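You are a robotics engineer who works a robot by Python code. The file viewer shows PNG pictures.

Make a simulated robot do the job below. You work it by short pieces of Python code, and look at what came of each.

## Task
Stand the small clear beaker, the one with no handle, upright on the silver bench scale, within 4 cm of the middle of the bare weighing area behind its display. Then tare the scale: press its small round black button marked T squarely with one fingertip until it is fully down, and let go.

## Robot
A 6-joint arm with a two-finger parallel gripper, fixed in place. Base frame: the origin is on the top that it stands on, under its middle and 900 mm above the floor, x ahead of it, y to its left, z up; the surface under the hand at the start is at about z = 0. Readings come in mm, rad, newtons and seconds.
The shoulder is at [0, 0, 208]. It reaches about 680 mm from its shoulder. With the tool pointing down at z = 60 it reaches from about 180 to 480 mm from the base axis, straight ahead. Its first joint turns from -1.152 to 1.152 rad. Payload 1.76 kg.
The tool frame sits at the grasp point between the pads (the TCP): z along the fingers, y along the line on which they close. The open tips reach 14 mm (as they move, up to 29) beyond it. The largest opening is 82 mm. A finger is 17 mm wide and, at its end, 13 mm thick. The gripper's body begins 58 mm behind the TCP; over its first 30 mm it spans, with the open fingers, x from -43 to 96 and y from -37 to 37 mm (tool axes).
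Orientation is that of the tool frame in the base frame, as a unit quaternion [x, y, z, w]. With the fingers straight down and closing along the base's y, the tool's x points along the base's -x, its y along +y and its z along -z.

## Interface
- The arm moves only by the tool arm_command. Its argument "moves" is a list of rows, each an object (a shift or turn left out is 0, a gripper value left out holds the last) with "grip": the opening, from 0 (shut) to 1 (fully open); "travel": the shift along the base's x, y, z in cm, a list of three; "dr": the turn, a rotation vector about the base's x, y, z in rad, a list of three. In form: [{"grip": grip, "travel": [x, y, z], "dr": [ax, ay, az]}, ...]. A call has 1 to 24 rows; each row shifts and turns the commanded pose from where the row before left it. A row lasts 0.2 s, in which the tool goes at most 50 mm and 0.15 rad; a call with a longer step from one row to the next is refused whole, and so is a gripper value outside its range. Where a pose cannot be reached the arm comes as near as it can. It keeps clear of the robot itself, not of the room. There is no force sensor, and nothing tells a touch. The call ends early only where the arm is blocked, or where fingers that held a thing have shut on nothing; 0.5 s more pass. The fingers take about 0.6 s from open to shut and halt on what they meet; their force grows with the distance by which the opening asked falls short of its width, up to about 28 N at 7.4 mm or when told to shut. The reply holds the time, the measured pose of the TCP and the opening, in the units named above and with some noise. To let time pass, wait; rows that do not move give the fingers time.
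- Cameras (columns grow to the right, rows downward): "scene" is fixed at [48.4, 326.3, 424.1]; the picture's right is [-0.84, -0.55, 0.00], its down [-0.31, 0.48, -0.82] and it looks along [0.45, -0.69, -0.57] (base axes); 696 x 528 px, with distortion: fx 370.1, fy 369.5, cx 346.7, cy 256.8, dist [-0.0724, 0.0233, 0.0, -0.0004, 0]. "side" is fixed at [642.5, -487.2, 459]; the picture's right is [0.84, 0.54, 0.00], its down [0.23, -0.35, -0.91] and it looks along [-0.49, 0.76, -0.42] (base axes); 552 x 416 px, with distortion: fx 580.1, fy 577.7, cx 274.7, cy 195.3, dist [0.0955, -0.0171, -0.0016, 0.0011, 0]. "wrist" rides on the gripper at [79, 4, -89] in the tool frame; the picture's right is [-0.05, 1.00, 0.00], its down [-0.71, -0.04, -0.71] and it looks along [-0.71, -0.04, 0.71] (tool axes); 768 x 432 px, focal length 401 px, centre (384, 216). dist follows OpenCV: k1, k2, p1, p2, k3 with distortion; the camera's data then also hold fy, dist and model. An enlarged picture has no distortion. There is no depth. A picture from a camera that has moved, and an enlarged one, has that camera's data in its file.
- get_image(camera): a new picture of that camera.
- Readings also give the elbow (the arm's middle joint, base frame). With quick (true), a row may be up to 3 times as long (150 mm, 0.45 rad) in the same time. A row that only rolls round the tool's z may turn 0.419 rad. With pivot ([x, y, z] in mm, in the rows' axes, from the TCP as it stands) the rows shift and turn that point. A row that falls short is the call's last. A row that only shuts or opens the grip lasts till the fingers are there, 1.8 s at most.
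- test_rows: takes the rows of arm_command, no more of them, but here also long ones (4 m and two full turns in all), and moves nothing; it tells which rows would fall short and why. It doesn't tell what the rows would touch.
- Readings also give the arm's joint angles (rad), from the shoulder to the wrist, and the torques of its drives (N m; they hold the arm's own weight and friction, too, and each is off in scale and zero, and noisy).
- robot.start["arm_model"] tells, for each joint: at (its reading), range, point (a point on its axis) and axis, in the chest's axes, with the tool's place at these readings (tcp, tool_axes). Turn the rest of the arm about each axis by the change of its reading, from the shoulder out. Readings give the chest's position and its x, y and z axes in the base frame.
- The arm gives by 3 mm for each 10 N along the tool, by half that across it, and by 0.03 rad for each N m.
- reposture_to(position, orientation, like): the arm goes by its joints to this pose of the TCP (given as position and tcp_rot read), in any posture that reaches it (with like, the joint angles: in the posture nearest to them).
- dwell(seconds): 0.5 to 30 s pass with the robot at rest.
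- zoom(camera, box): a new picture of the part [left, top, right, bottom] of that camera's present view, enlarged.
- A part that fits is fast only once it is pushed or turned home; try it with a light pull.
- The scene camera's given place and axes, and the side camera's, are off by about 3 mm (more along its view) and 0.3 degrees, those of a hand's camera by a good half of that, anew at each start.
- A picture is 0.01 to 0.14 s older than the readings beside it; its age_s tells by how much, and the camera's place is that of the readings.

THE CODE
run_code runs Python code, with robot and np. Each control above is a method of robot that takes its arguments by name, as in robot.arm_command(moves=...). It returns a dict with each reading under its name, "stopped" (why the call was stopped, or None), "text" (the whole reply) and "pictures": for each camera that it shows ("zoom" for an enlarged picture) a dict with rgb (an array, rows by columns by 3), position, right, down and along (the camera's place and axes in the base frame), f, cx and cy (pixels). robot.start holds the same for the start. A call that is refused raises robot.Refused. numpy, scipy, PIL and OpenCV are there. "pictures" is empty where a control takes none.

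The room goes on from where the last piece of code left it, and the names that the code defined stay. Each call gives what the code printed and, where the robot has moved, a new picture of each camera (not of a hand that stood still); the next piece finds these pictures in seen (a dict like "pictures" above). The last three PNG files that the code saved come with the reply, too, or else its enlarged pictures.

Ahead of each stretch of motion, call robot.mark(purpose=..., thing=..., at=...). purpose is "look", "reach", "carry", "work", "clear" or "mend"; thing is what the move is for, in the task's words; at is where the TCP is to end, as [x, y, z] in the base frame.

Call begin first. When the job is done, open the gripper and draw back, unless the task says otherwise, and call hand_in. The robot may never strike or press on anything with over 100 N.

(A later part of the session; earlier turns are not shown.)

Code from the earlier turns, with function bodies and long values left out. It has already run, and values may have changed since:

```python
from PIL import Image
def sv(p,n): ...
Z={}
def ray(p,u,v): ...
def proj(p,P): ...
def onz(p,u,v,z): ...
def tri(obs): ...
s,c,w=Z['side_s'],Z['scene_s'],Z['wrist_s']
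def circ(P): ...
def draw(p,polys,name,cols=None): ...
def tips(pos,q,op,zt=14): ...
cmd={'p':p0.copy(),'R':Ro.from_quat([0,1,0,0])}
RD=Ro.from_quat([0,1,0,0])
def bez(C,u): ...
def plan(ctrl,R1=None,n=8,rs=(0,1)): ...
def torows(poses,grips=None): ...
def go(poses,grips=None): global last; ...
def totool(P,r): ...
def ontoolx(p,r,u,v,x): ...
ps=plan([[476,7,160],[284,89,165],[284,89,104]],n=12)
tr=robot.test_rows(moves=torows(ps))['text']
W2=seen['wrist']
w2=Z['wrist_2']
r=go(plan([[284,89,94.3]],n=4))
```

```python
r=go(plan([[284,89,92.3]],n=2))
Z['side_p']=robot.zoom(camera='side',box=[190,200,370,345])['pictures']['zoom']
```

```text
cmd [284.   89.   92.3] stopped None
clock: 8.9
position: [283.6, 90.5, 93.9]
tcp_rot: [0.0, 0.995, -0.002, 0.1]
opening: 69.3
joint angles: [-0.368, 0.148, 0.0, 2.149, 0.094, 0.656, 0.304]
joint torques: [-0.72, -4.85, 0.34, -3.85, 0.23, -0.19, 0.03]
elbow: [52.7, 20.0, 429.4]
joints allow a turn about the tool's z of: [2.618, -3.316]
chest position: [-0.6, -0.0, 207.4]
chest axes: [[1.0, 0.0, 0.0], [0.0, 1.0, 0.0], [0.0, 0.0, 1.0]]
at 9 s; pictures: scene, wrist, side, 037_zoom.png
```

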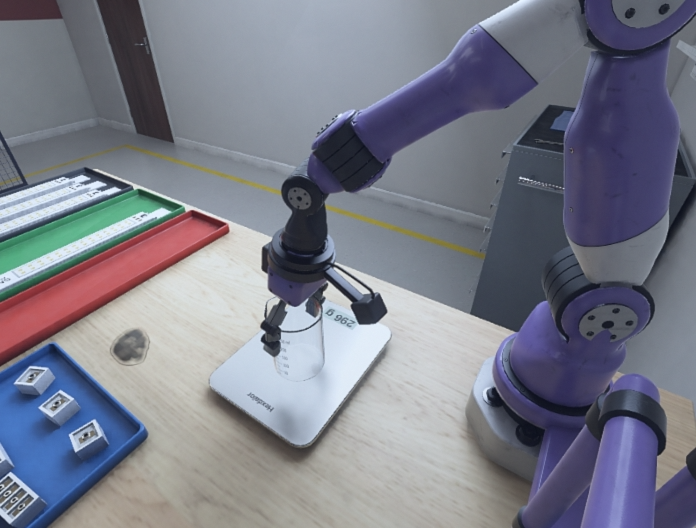

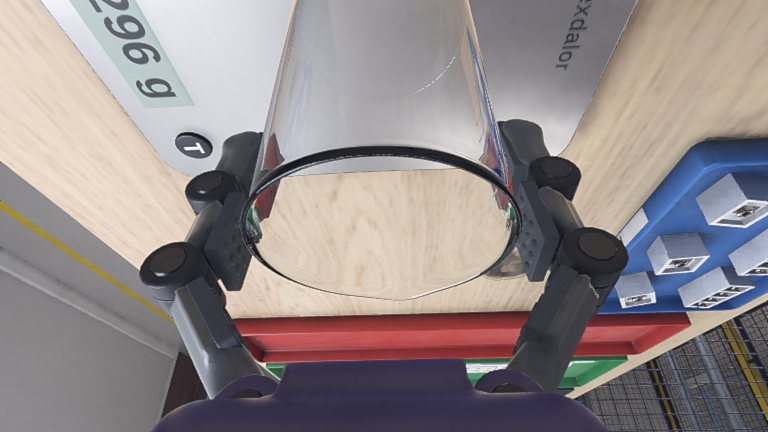

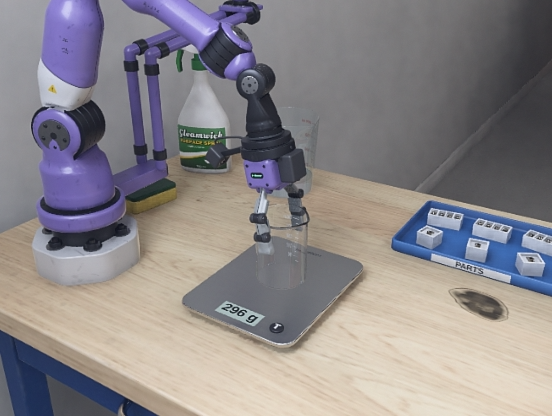

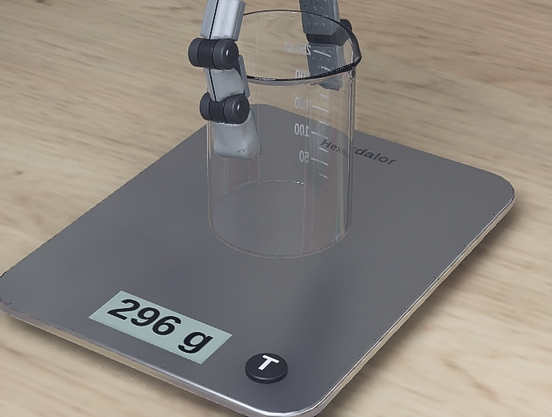

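```python
ps=plan([[282,90,190],[295,92,195],[336.4,-58,200],[336.4,-58,140],[336.4,-58,50]],RD,n=13,rs=(0.15,0.8))
fp=np.array([[x,sg*y,z] for x in(-10,10) for sg in(1,-1) for y in(41,48,56) for z in np.linspace(-45,14,8)]+[[x,y,-58] for x in np.linspace(-43,96,8) for y in(-37,0,37)])
def clr(p,R):
    Q=R.apply(fp)+p; dr=np.linalg.norm(Q[:,:2]-[283.5,89.5],axis=1)-36; dz=Q[:,2]-116
    return np.min(np.where((dr>0)&(dz>0),np.hypot(dr,dz),np.maximum(dr,dz)))
pp=cmd['p']
for p,R in ps: print(p.round(0),round(np.linalg.norm(p-pp)),round(clr((p+pp)/2,R),1),round(clr(p,R),1)); pp=p
print(robot.test_rows(moves=torows(ps))['text'])
```

```text
[284.  89.  98.] 5 5.0 5.1
[284.  89. 112.] 15 5.1 5.2
[285.  88. 135.] 22 4.6 5.0
[289.  80. 161.] 28 16.4 29.8
[299.  56. 179.] 32 38.9 47.7
[311.  23. 181.] 35 48.7 49.5
[322. -10. 170.] 36 44.6 42.7
[330. -36. 149.] 35 41.5 46.9
[334. -51. 120.] 32 50.8 58.2
[336. -57.  92.] 28 60.9 63.7
[336. -58.  70.] 22 64.3 64.9
[336. -58.  55.] 15 65.0 65.1
[336. -58.  50.] 5 65.1 65.1
every row is in reach
at 9 s; pictures: scene, wrist, side
```

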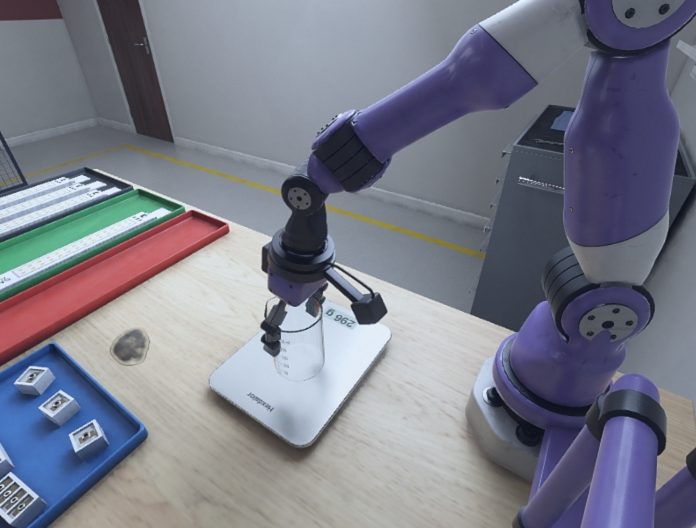

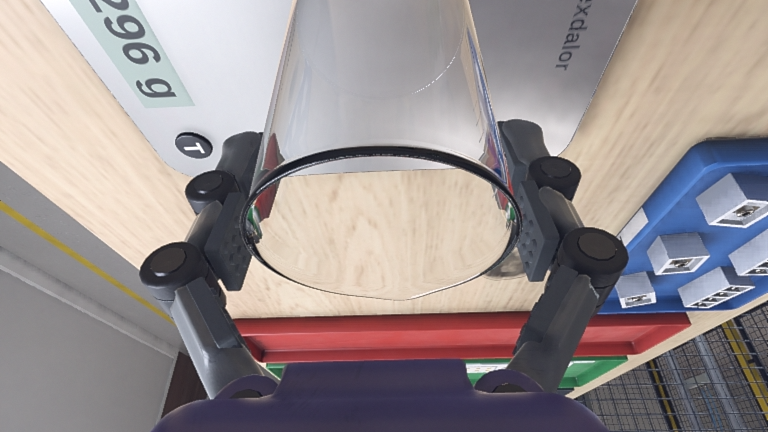

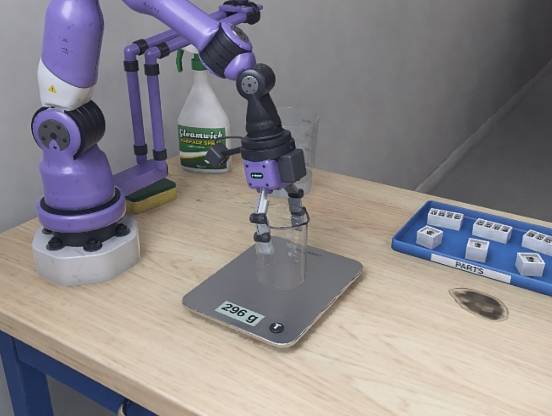

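```python
robot.mark(purpose='clear',thing='small clear beaker',at=[284,89,93])
r=go([(cmd['p'].copy(),cmd['R'])],[1.0])
assert r['opening']>79
robot.mark(purpose='reach',thing='round black button marked T',at=[336.4,-58,50])
r=go(ps)
Z['side_q']=robot.zoom(camera='side',box=[205,270,325,360])['pictures']['zoom']
Z['scene_q']=robot.zoom(camera='scene',box=[270,260,370,335])['pictures']['zoom']
Z['wrist_q']=robot.zoom(camera='wrist',box=[420,60,660,195])['pictures']['zoom']
```

```text
cmd [284.   89.   92.3] stopped None
clock: 9.7
position: [283.5, 88.2, 92.0]
tcp_rot: [0.0, 0.995, -0.002, 0.099]
opening: 81.9
joint angles: [-0.368, 0.154, 0.0, 2.152, 0.094, 0.649, 0.305]
joint torques: [-0.45, -6.89, 0.33, -4.09, 0.07, -0.25, 0.0]
elbow: [57.6, 20.3, 433.5]
joints allow a turn about the tool's z of: [2.618, -3.316]
chest position: [-0.6, -0.0, 207.4]
chest axes: [[1.0, 0.0, 0.0], [0.0, 1.0, 0.0], [0.0, 0.0, 1.0]]
cmd [336.4 -58.   50. ] stopped None
clock: 12.7
position: [338.7, -57.8, 50.3]
tcp_rot: [-0.001, 1.0, 0.0, 0.001]
opening: 81.9
joint angles: [0.173, 0.539, 0.0, 1.763, 0.0, 0.84, -0.173]
joint torques: [-0.14, -8.1, 0.27, -4.13, 0.05, -0.03, -0.05]
elbow: [136.2, -24.6, 392.6]
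joints allow a turn about the tool's z of: [3.142, -2.793]
chest position: [-0.6, -0.0, 207.4]
chest axes: [[1.0, 0.0, 0.0], [0.0, 1.0, 0.0], [0.0, 0.0, 1.0]]
at 13 s; pictures: scene, wrist, side, 043_zoom.png, 044_zoom.png, 045_zoom.png
```

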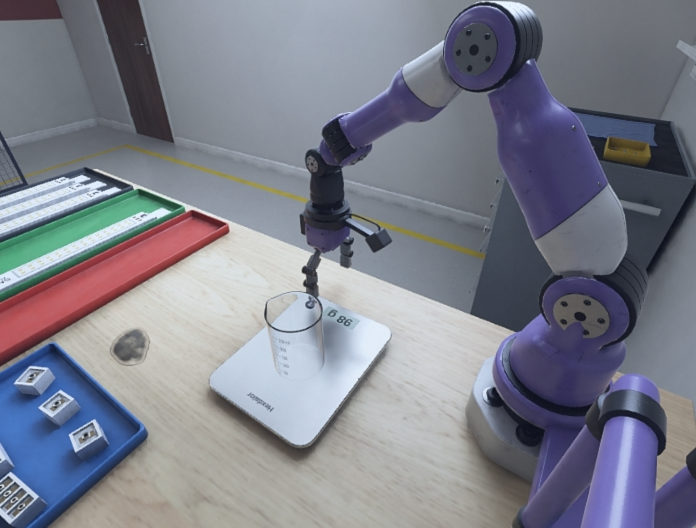

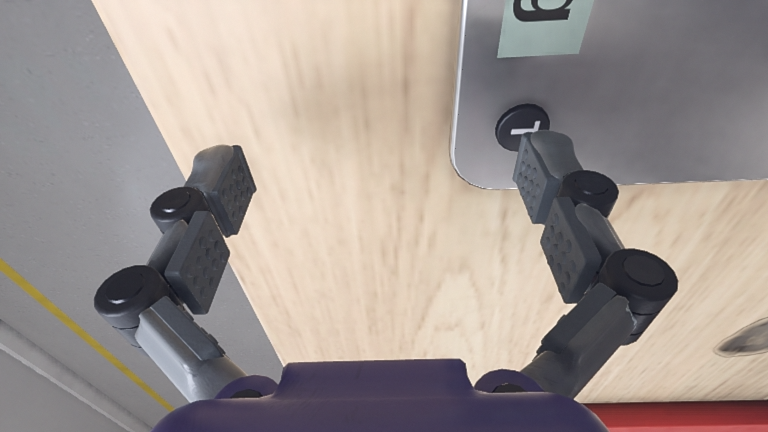

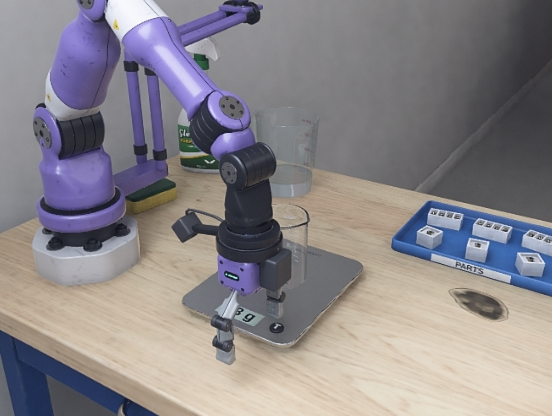

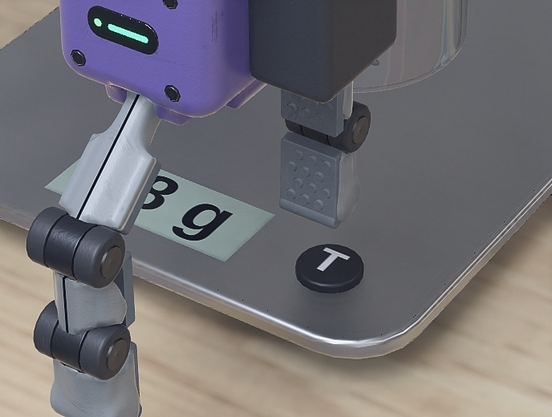

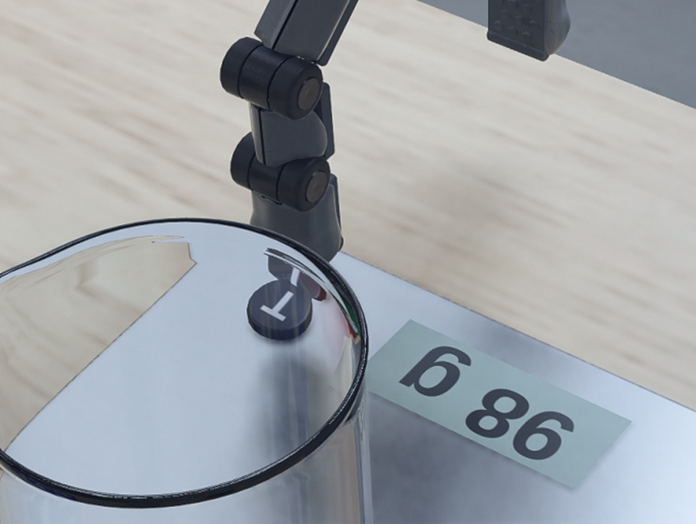

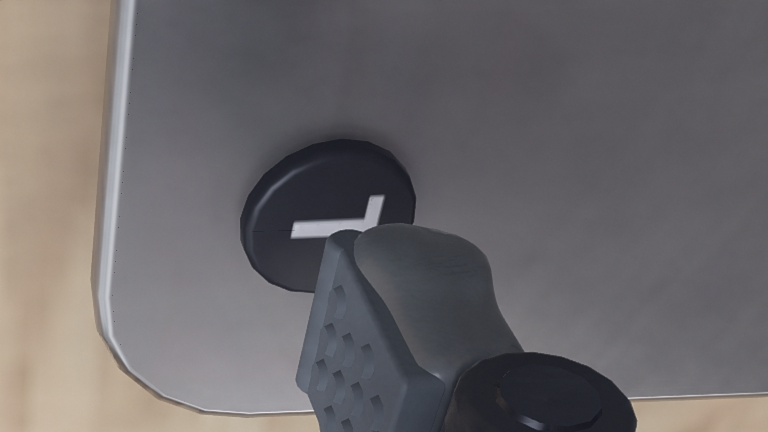

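```python
wq=Z['wrist_q']; print(wq['position'],r['position'])
# camera's offset from the TCP in tool axes
print(totool(wq['position'],r),totool(seen['wrist']['position'],r),totool(robot.start['pictures']['wrist']['position'],robot.start))
for z in (22.5,23.3,24):
    a=onz(wq,292.5,230,z); b=onz(wq,384,195,z); print(z,a.round(1),b.round(1),'centre',np.round([a[0],(a[1]+b[1])/2],1), totool([a[0],(a[1]+b[1])/2,z],r).round(1))
print(tri([(wq,292.5,230),(w2,398,338),(w,193.5,180)]),tri([(wq,384,195),(w2,467,307),(w,241,154)]))
print('pad',ontoolx(wq,r,329,236,8.5),ontoolx(wq,r,296,381,-8.5),ontoolx(wq,r,358,231,8.5))
for u,v in [(385,224),(420,226),(460,236),(484,255)]: print('shell',ontoolx(wq,r,u,v,8.5),ontoolx(wq,r,u,v,7))
sq=Z['side_q']
print('side: button',onz(sq,330,263,23.3).round(1),'pad corners',onz(sq,279,206,37).round(1),onz(sq,334,227,37).round(1))
```

```text
[258.8 -52.7 140.1] [338.7, -57.8, 50.3]
[ 79.70988078   5.25960988 -89.95960988] [ 79.70988078   5.25960988 -89.95960988] [ 78.    5.2 -90.2]
22.5 [337.7 -13.2  22.5] [333.8  -4.4  22.5] centre [337.7  -8.8] [ 1.  49.  27.8]
23.3 [337.1 -13.5  23.3] [333.3  -4.7  23.3] centre [337.1  -9.1] [ 1.5 48.7 27. ]
24 [336.7 -13.7  24. ] [332.9  -5.   24. ] centre [336.7  -9.3] [ 2.  48.5 26.3]
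(array([335.5, -14.5,  25.2]), [0.5, 0.9, 0.6]) (array([331.9,  -5.7,  24.9]), [0.5, 0.9, 0.5])
pad [ 8.5 44.  15.3] [-8.5 43.5 14. ] [ 8.5 46.9 15.9]
shell [ 8.5 49.8 16.9] [ 7.  50.7 19.1]
shell [ 8.5 52.9 16.3] [ 7.  53.9 18.5]
shell [ 8.5 56.1 14.3] [ 7.  57.2 16.5]
shell [ 8.5 57.3 11. ] [ 7.  58.4 13.1]
side: button [339.1 -14.1  23.3] pad corners [324.8 -16.4  37. ] [341.5 -16.1  37. ]
at 13 s; pictures: none, as the robot has not moved
```

```python
Z['side_r']=robot.zoom(camera='side',box=[245,295,309,343])['pictures']['zoom']
sr=Z['side_r']
print('pad +x',tri([(wq,296,381),(sq,333,223)]),'pad -x',tri([(wq,329,236),(sq,279,204)]))
print('T foot',tri([(wq,292.5,230),(sq,320.5,270)]),'T bar -x',tri([(wq,384,195),(sq,327,246)]))
Image.fromarray(np.asarray(sq['rgb']).astype('uint8')).crop((250,160,400,310)).resize((900,900),Image.BICUBIC).save('b.png')
```

```text
pad +x (array([342.7, -16.9,  40.3]), [1.2, 1.2]) pad -x (array([326.2, -16.7,  39.4]), [1.3, 1.3])
T foot (array([337.4, -14.1,  21.5]), [1.4, 1.4]) T bar -x (array([333.5,  -5.2,  21.7]), [1.2, 1.2])
at 13 s; pictures: b.png
```

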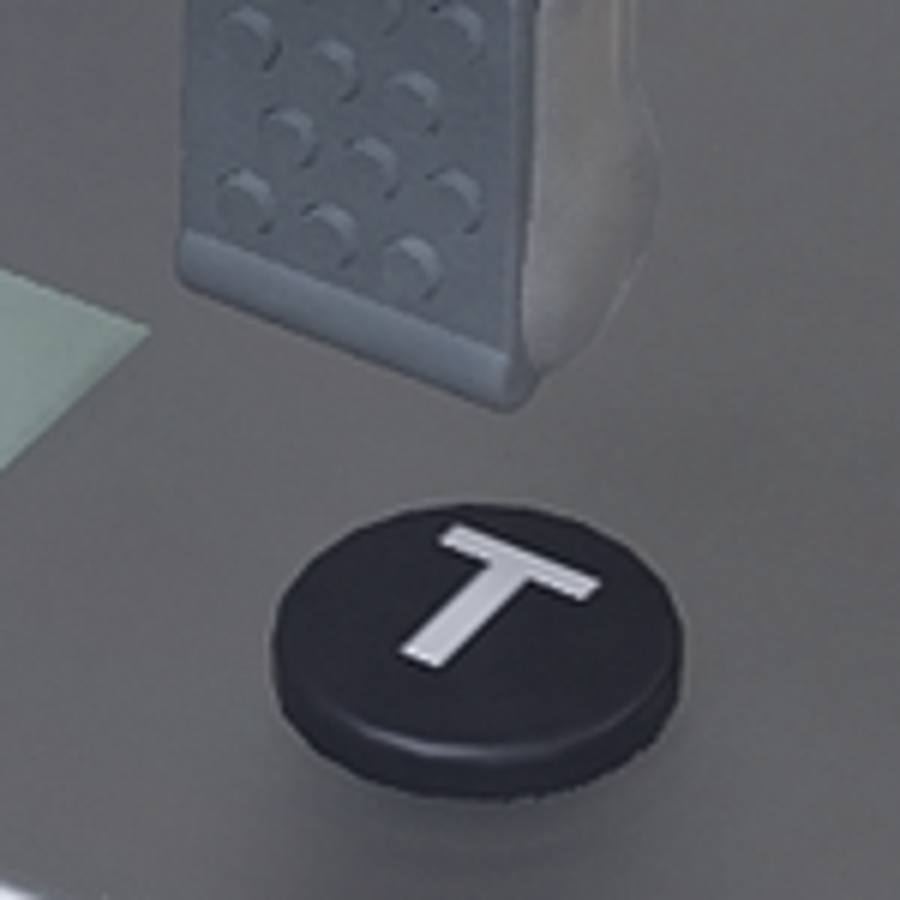

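```python
robot.mark(purpose='work',thing='round black button marked T',at=[337.7,-57,32])
ps=[(np.array(p,float),RD) for p in [(337,-57.5,47),(337.7,-57,42),(337.7,-57,38),(337.7,-57,35),(337.7,-57,33),(337.7,-57,32)]]
r=go(ps)
Z['side_r2']=robot.zoom(camera='side',box=[205,270,325,360])['pictures']['zoom']
Z['scene_q2']=robot.zoom(camera='scene',box=[270,260,370,335])['pictures']['zoom']
Z['wrist_q2']=robot.zoom(camera='wrist',box=[420,60,660,195])['pictures']['zoom']
```

```text
cmd [337.7 -57.   32. ] stopped None
clock: 14.1
position: [338.5, -56.7, 33.0]
tcp_rot: [-0.001, 1.0, 0.0, 0.001]
opening: 81.9
joint angles: [0.168, 0.586, 0.0, 1.766, 0.0, 0.787, -0.166]
joint torques: [-0.19, -8.73, 0.18, -3.92, -0.11, 0.04, 0.01]
elbow: [143.0, -27.5, 384.1]
joints allow a turn about the tool's z of: [3.142, -2.793]
chest position: [-0.6, -0.0, 207.4]
chest axes: [[1.0, 0.0, 0.0], [0.0, 1.0, 0.0], [0.0, 0.0, 1.0]]
at 14 s; pictures: scene, wrist, side, 049_zoom.png, 050_zoom.png, 051_zoom.png
```

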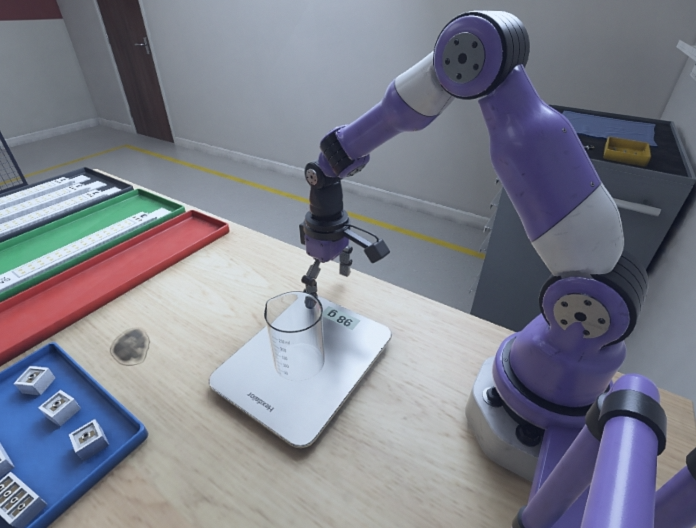

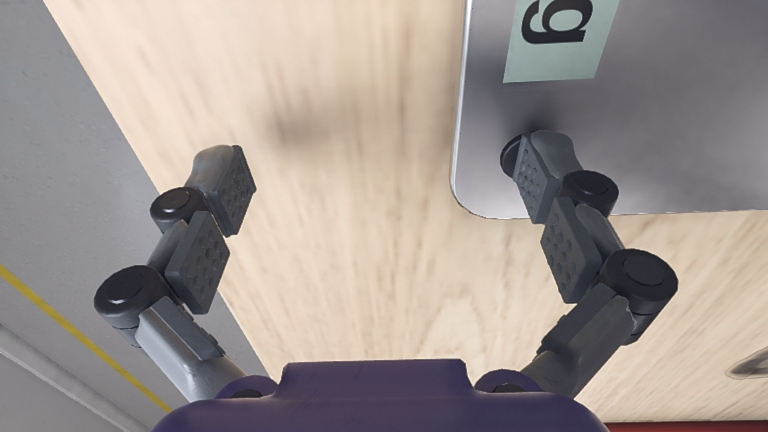

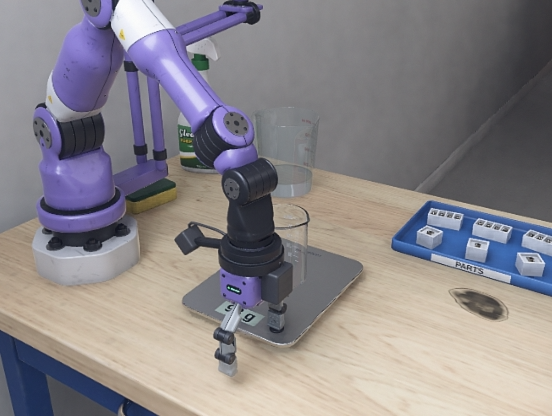

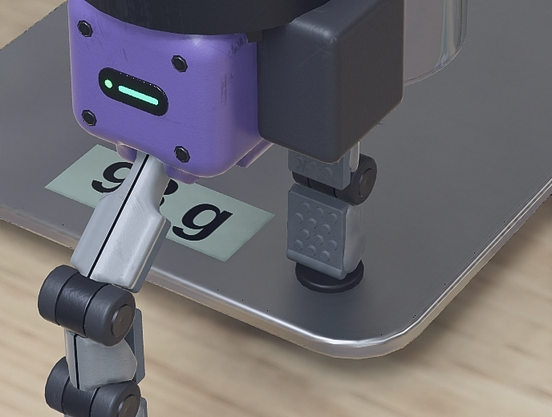

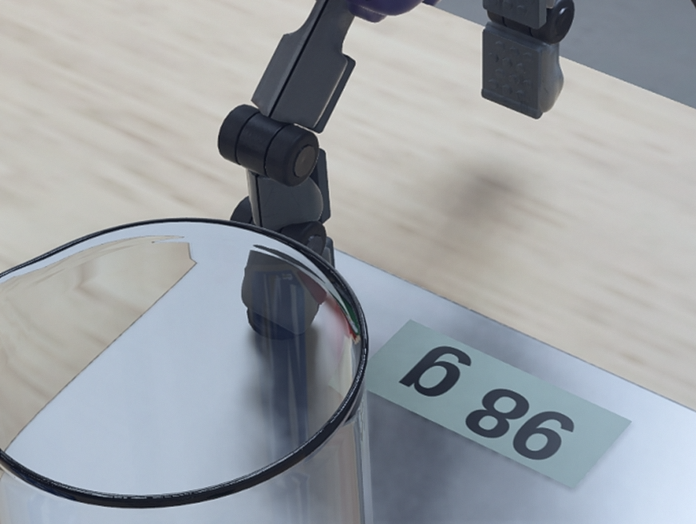

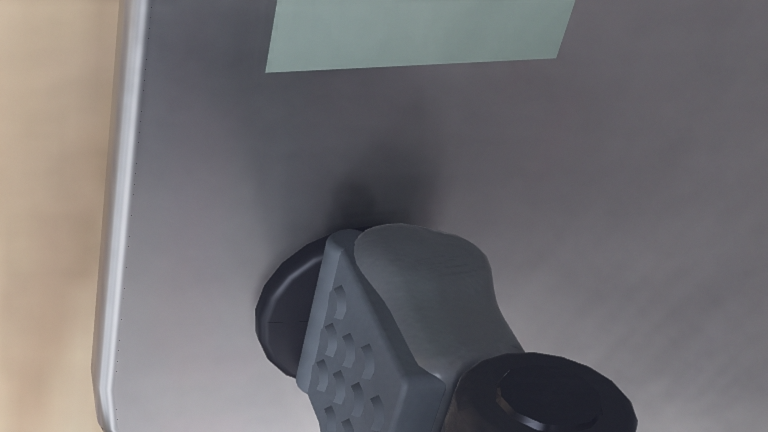

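```python
robot.mark(purpose='work',thing='round black button marked T',at=[337.7,-57,27.5])
r=go([(np.array(p,float),RD) for p in [(337.7,-57,30.3),(337.7,-57,28.7),(337.7,-57,27.5)]])
Z['side_r3']=robot.zoom(camera='side',box=[205,270,325,360])['pictures']['zoom']
Z['wrist_q3']=robot.zoom(camera='wrist',box=[420,60,660,195])['pictures']['zoom']
def strip(keys,name):
    Image.fromarray(np.hstack([np.asarray(Image.fromarray(np.asarray(Z[k]['rgb']).astype('uint8')).crop((280,215,380,315)).resize((400,400),Image.BICUBIC)) for k in keys])).save(name)
strip(['side_q','side_r2','side_r3'],'c.png'); sv(Z['wrist_q3'],'d.png')
```

```text
cmd [337.7 -57.   27.5] stopped None
clock: 14.9
position: [338.5, -55.9, 30.5]
tcp_rot: [-0.002, 1.0, 0.004, 0.001]
opening: 81.9
joint angles: [0.169, 0.593, 0.0, 1.768, -0.01, 0.78, -0.164]
joint torques: [0.52, -6.39, 0.21, -3.0, 0.38, -0.37, 0.1]
elbow: [144.4, -24.7, 387.4]
joints allow a turn about the tool's z of: [3.142, -2.793]
chest position: [-0.6, -0.0, 207.4]
chest axes: [[1.0, 0.0, 0.0], [0.0, 1.0, 0.0], [0.0, 0.0, 1.0]]
at 15 s; pictures: scene, wrist, side, c.png, d.png
```

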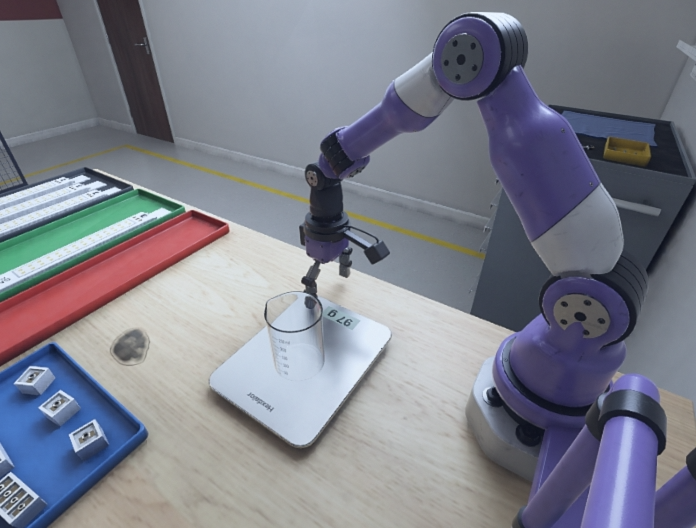

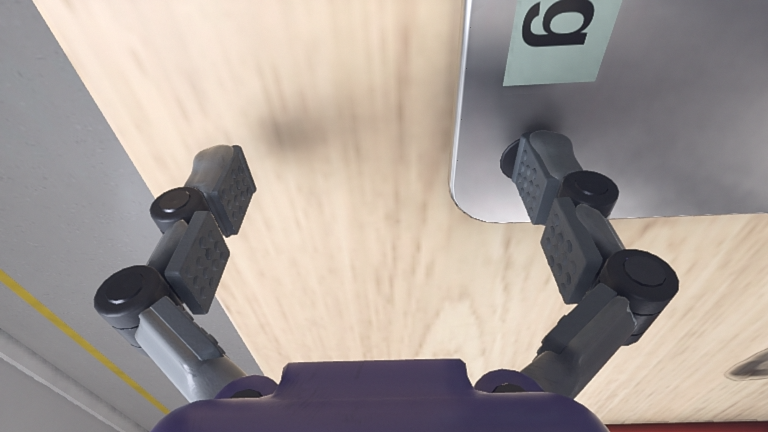

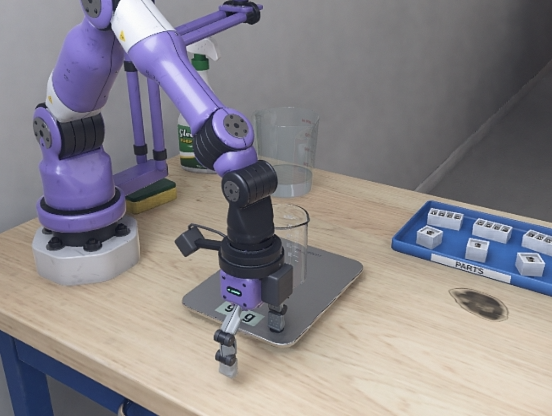

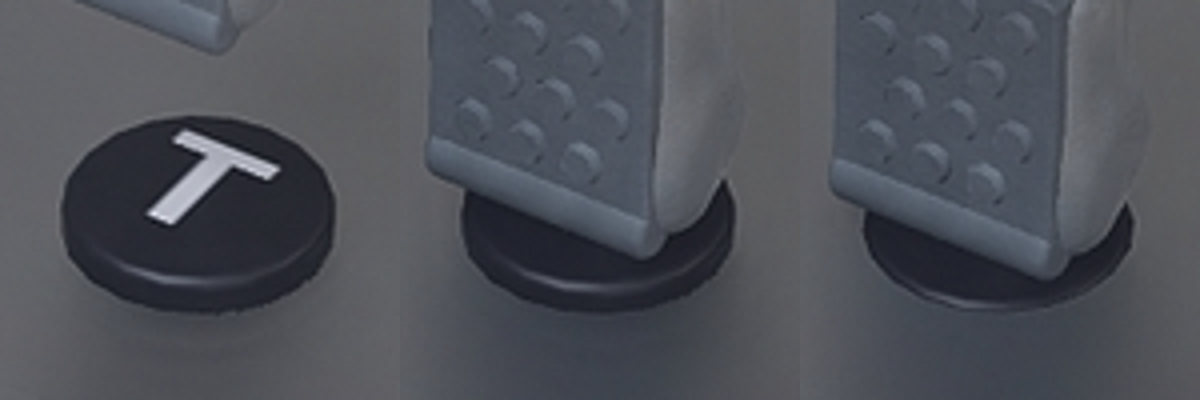

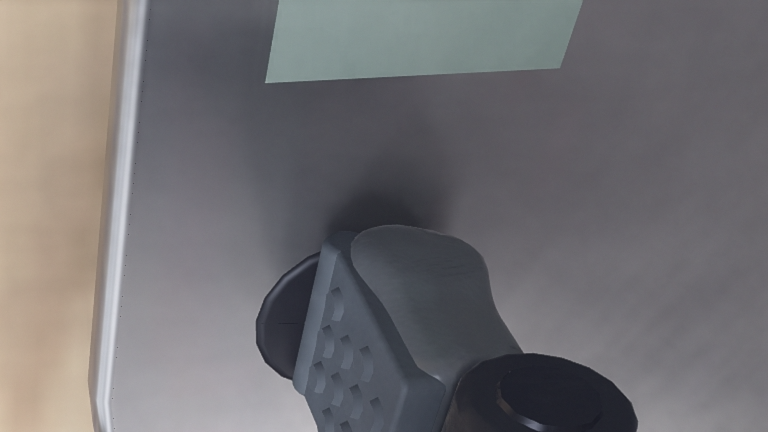

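```python
robot.mark(purpose='work',thing='round black button marked T',at=[337.7,-57,26])
r=go([(np.array((337.7,-57,26.0)),RD)])
Z['side_r4']=robot.zoom(camera='side',box=[205,270,325,360])['pictures']['zoom']
Z['scene_q4']=robot.zoom(camera='scene',box=[270,260,370,335])['pictures']['zoom']
strip(['side_r2','side_r3','side_r4'],'c.png'); sv(Z['scene_q4'],'d.png')
```

```text
cmd [337.7 -57.   26. ] stopped None
clock: 15.3
position: [337.3, -55.7, 29.6]
tcp_rot: [-0.001, 1.0, 0.006, 0.0]
opening: 82.4
joint angles: [0.171, 0.595, 0.0, 1.766, -0.017, 0.78, -0.162]
joint torques: [0.67, -5.21, 0.26, -2.8, 0.71, -0.48, 0.06]
elbow: [147.1, -24.8, 386.7]
joints allow a turn about the tool's z of: [3.142, -2.793]
chest position: [-0.6, -0.0, 207.4]
chest axes: [[1.0, 0.0, 0.0001], [0.0, 1.0, 0.0], [-0.0001, 0.0, 1.0]]
at 15 s; pictures: scene, wrist, side, c.png, d.png
```

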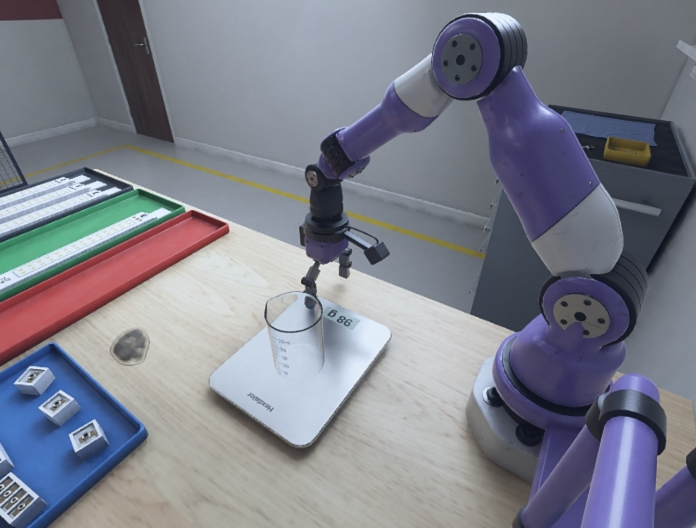

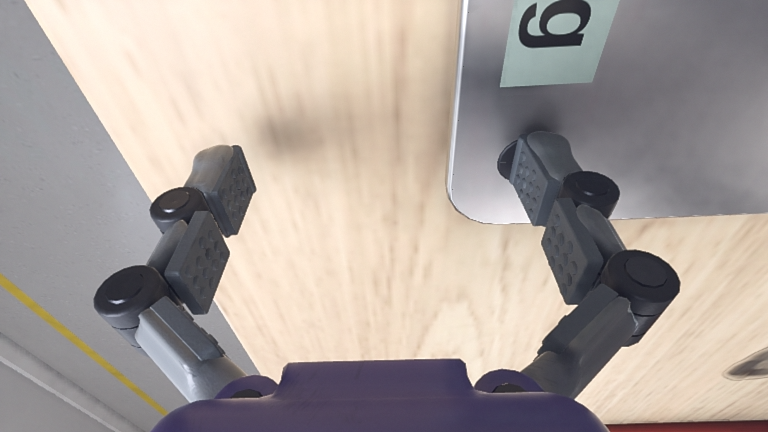

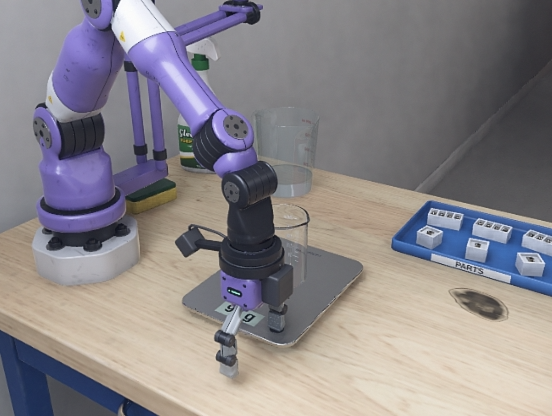

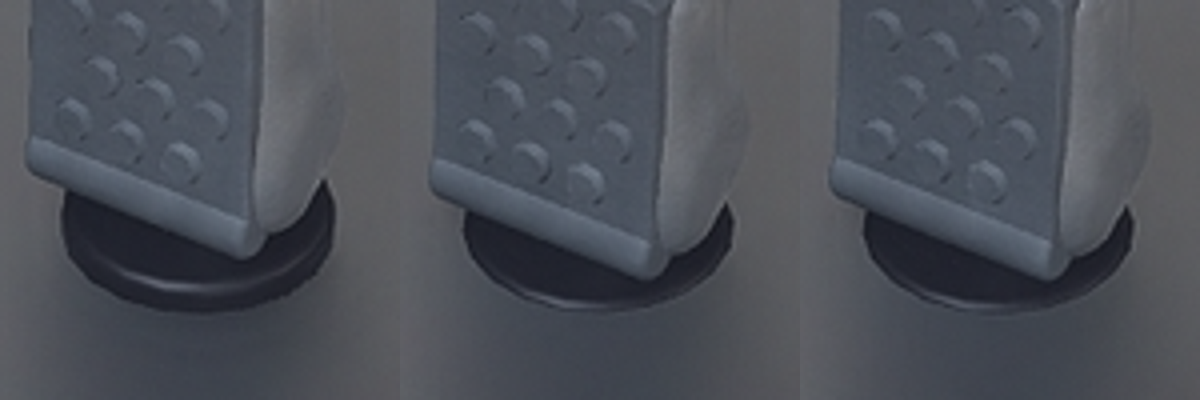

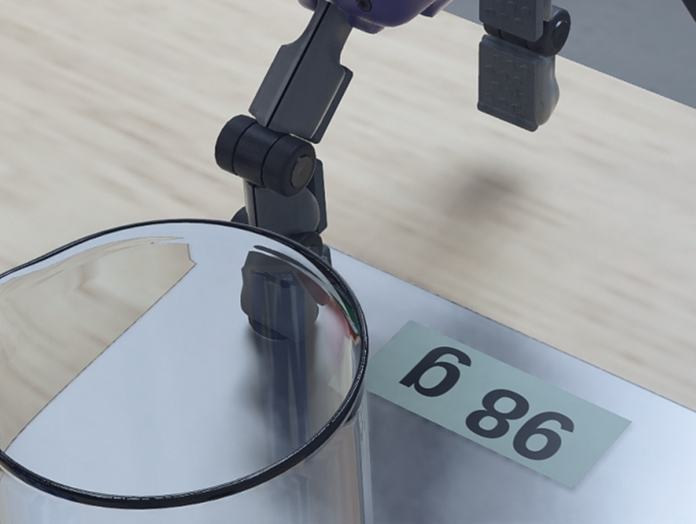

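```python
robot.mark(purpose='clear',thing='round black button marked T',at=[337.7,-57,160])
r=go(plan([[337.7,-57,160]],n=7))
Z['side_e']=robot.zoom(camera='side',box=[170,195,375,360])['pictures']['zoom']
Z['scene_e']=robot.zoom(camera='scene',box=[195,280,405,460])['pictures']['zoom']
```

```text
cmd [337.7 -57.  160. ] stopped None
clock: 17.0
position: [336.8, -57.4, 160.6]
tcp_rot: [0.0, 1.0, 0.0, 0.001]
opening: 81.9
joint angles: [0.168, 0.337, 0.0, 1.583, 0.0, 1.218, -0.168]
joint torques: [-0.51, -7.6, 0.31, -4.8, 0.01, 0.13, 0.04]
elbow: [97.9, -20.1, 420.5]
joints allow a turn about the tool's z of: [3.142, -2.793]
chest position: [-0.6, -0.0, 207.4]
chest axes: [[1.0, 0.0, 0.0], [0.0, 1.0, 0.0], [0.0, 0.0, 1.0]]
at 17 s; pictures: scene, wrist, side, 062_zoom.png, 063_zoom.png
```

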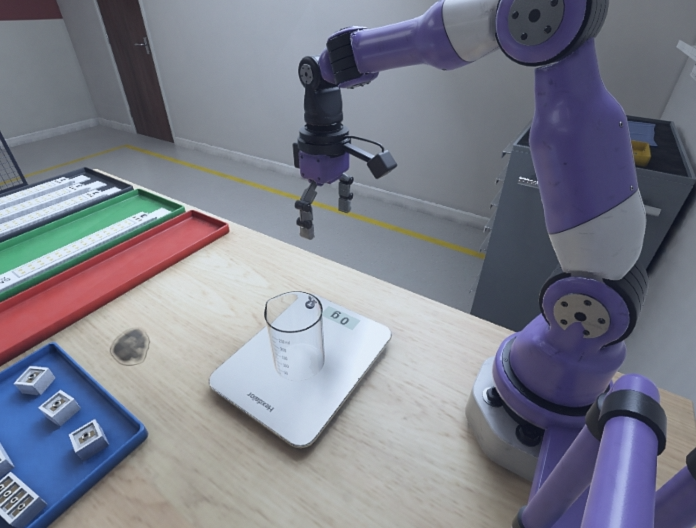

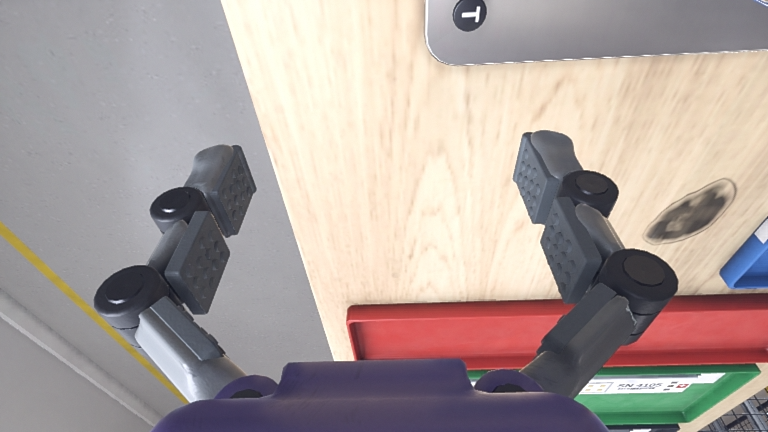

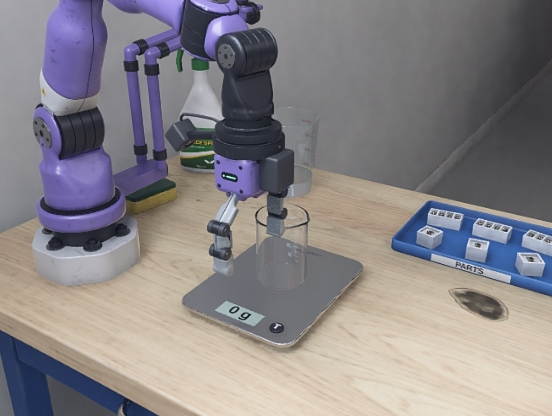

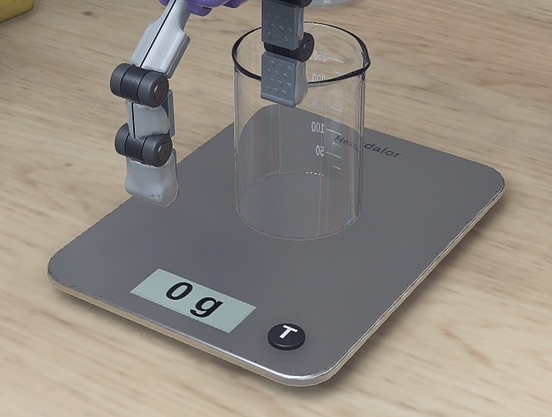

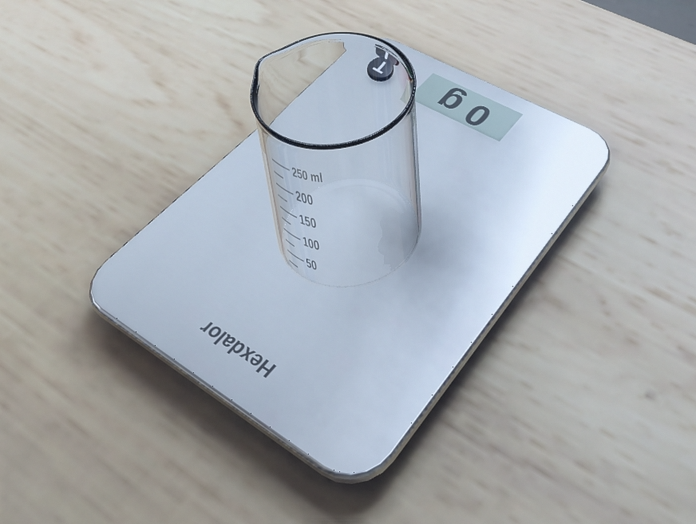

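```python
print(circ([onz(Z['side_e'],u,v,20) for u,v in [(238,210),(255,230),(298,240),(340,231),(357,212),(298,172)]]))
print(circ([onz(Z['scene_e'],u,v,115.5) for u,v in [(254,100),(275,135),(320,147),(375,136),(410,105),(412,68),(385,42),(340,33)]]))
robot.zoom(camera='side',box=[205,270,325,360]);
```

```text
(array([281.3,  86.8]), np.float64(33.3), np.float64(0.41))
(array([282. ,  86.6]), np.float64(35.0), np.float64(0.39))
at 17 s; pictures: 065_zoom.png
```

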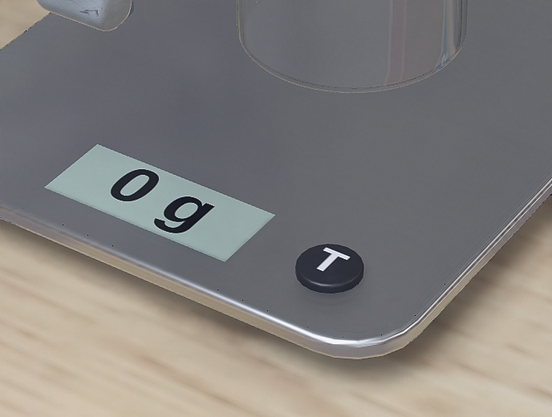

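Request:
hand_in()

```text
Handed in.
```

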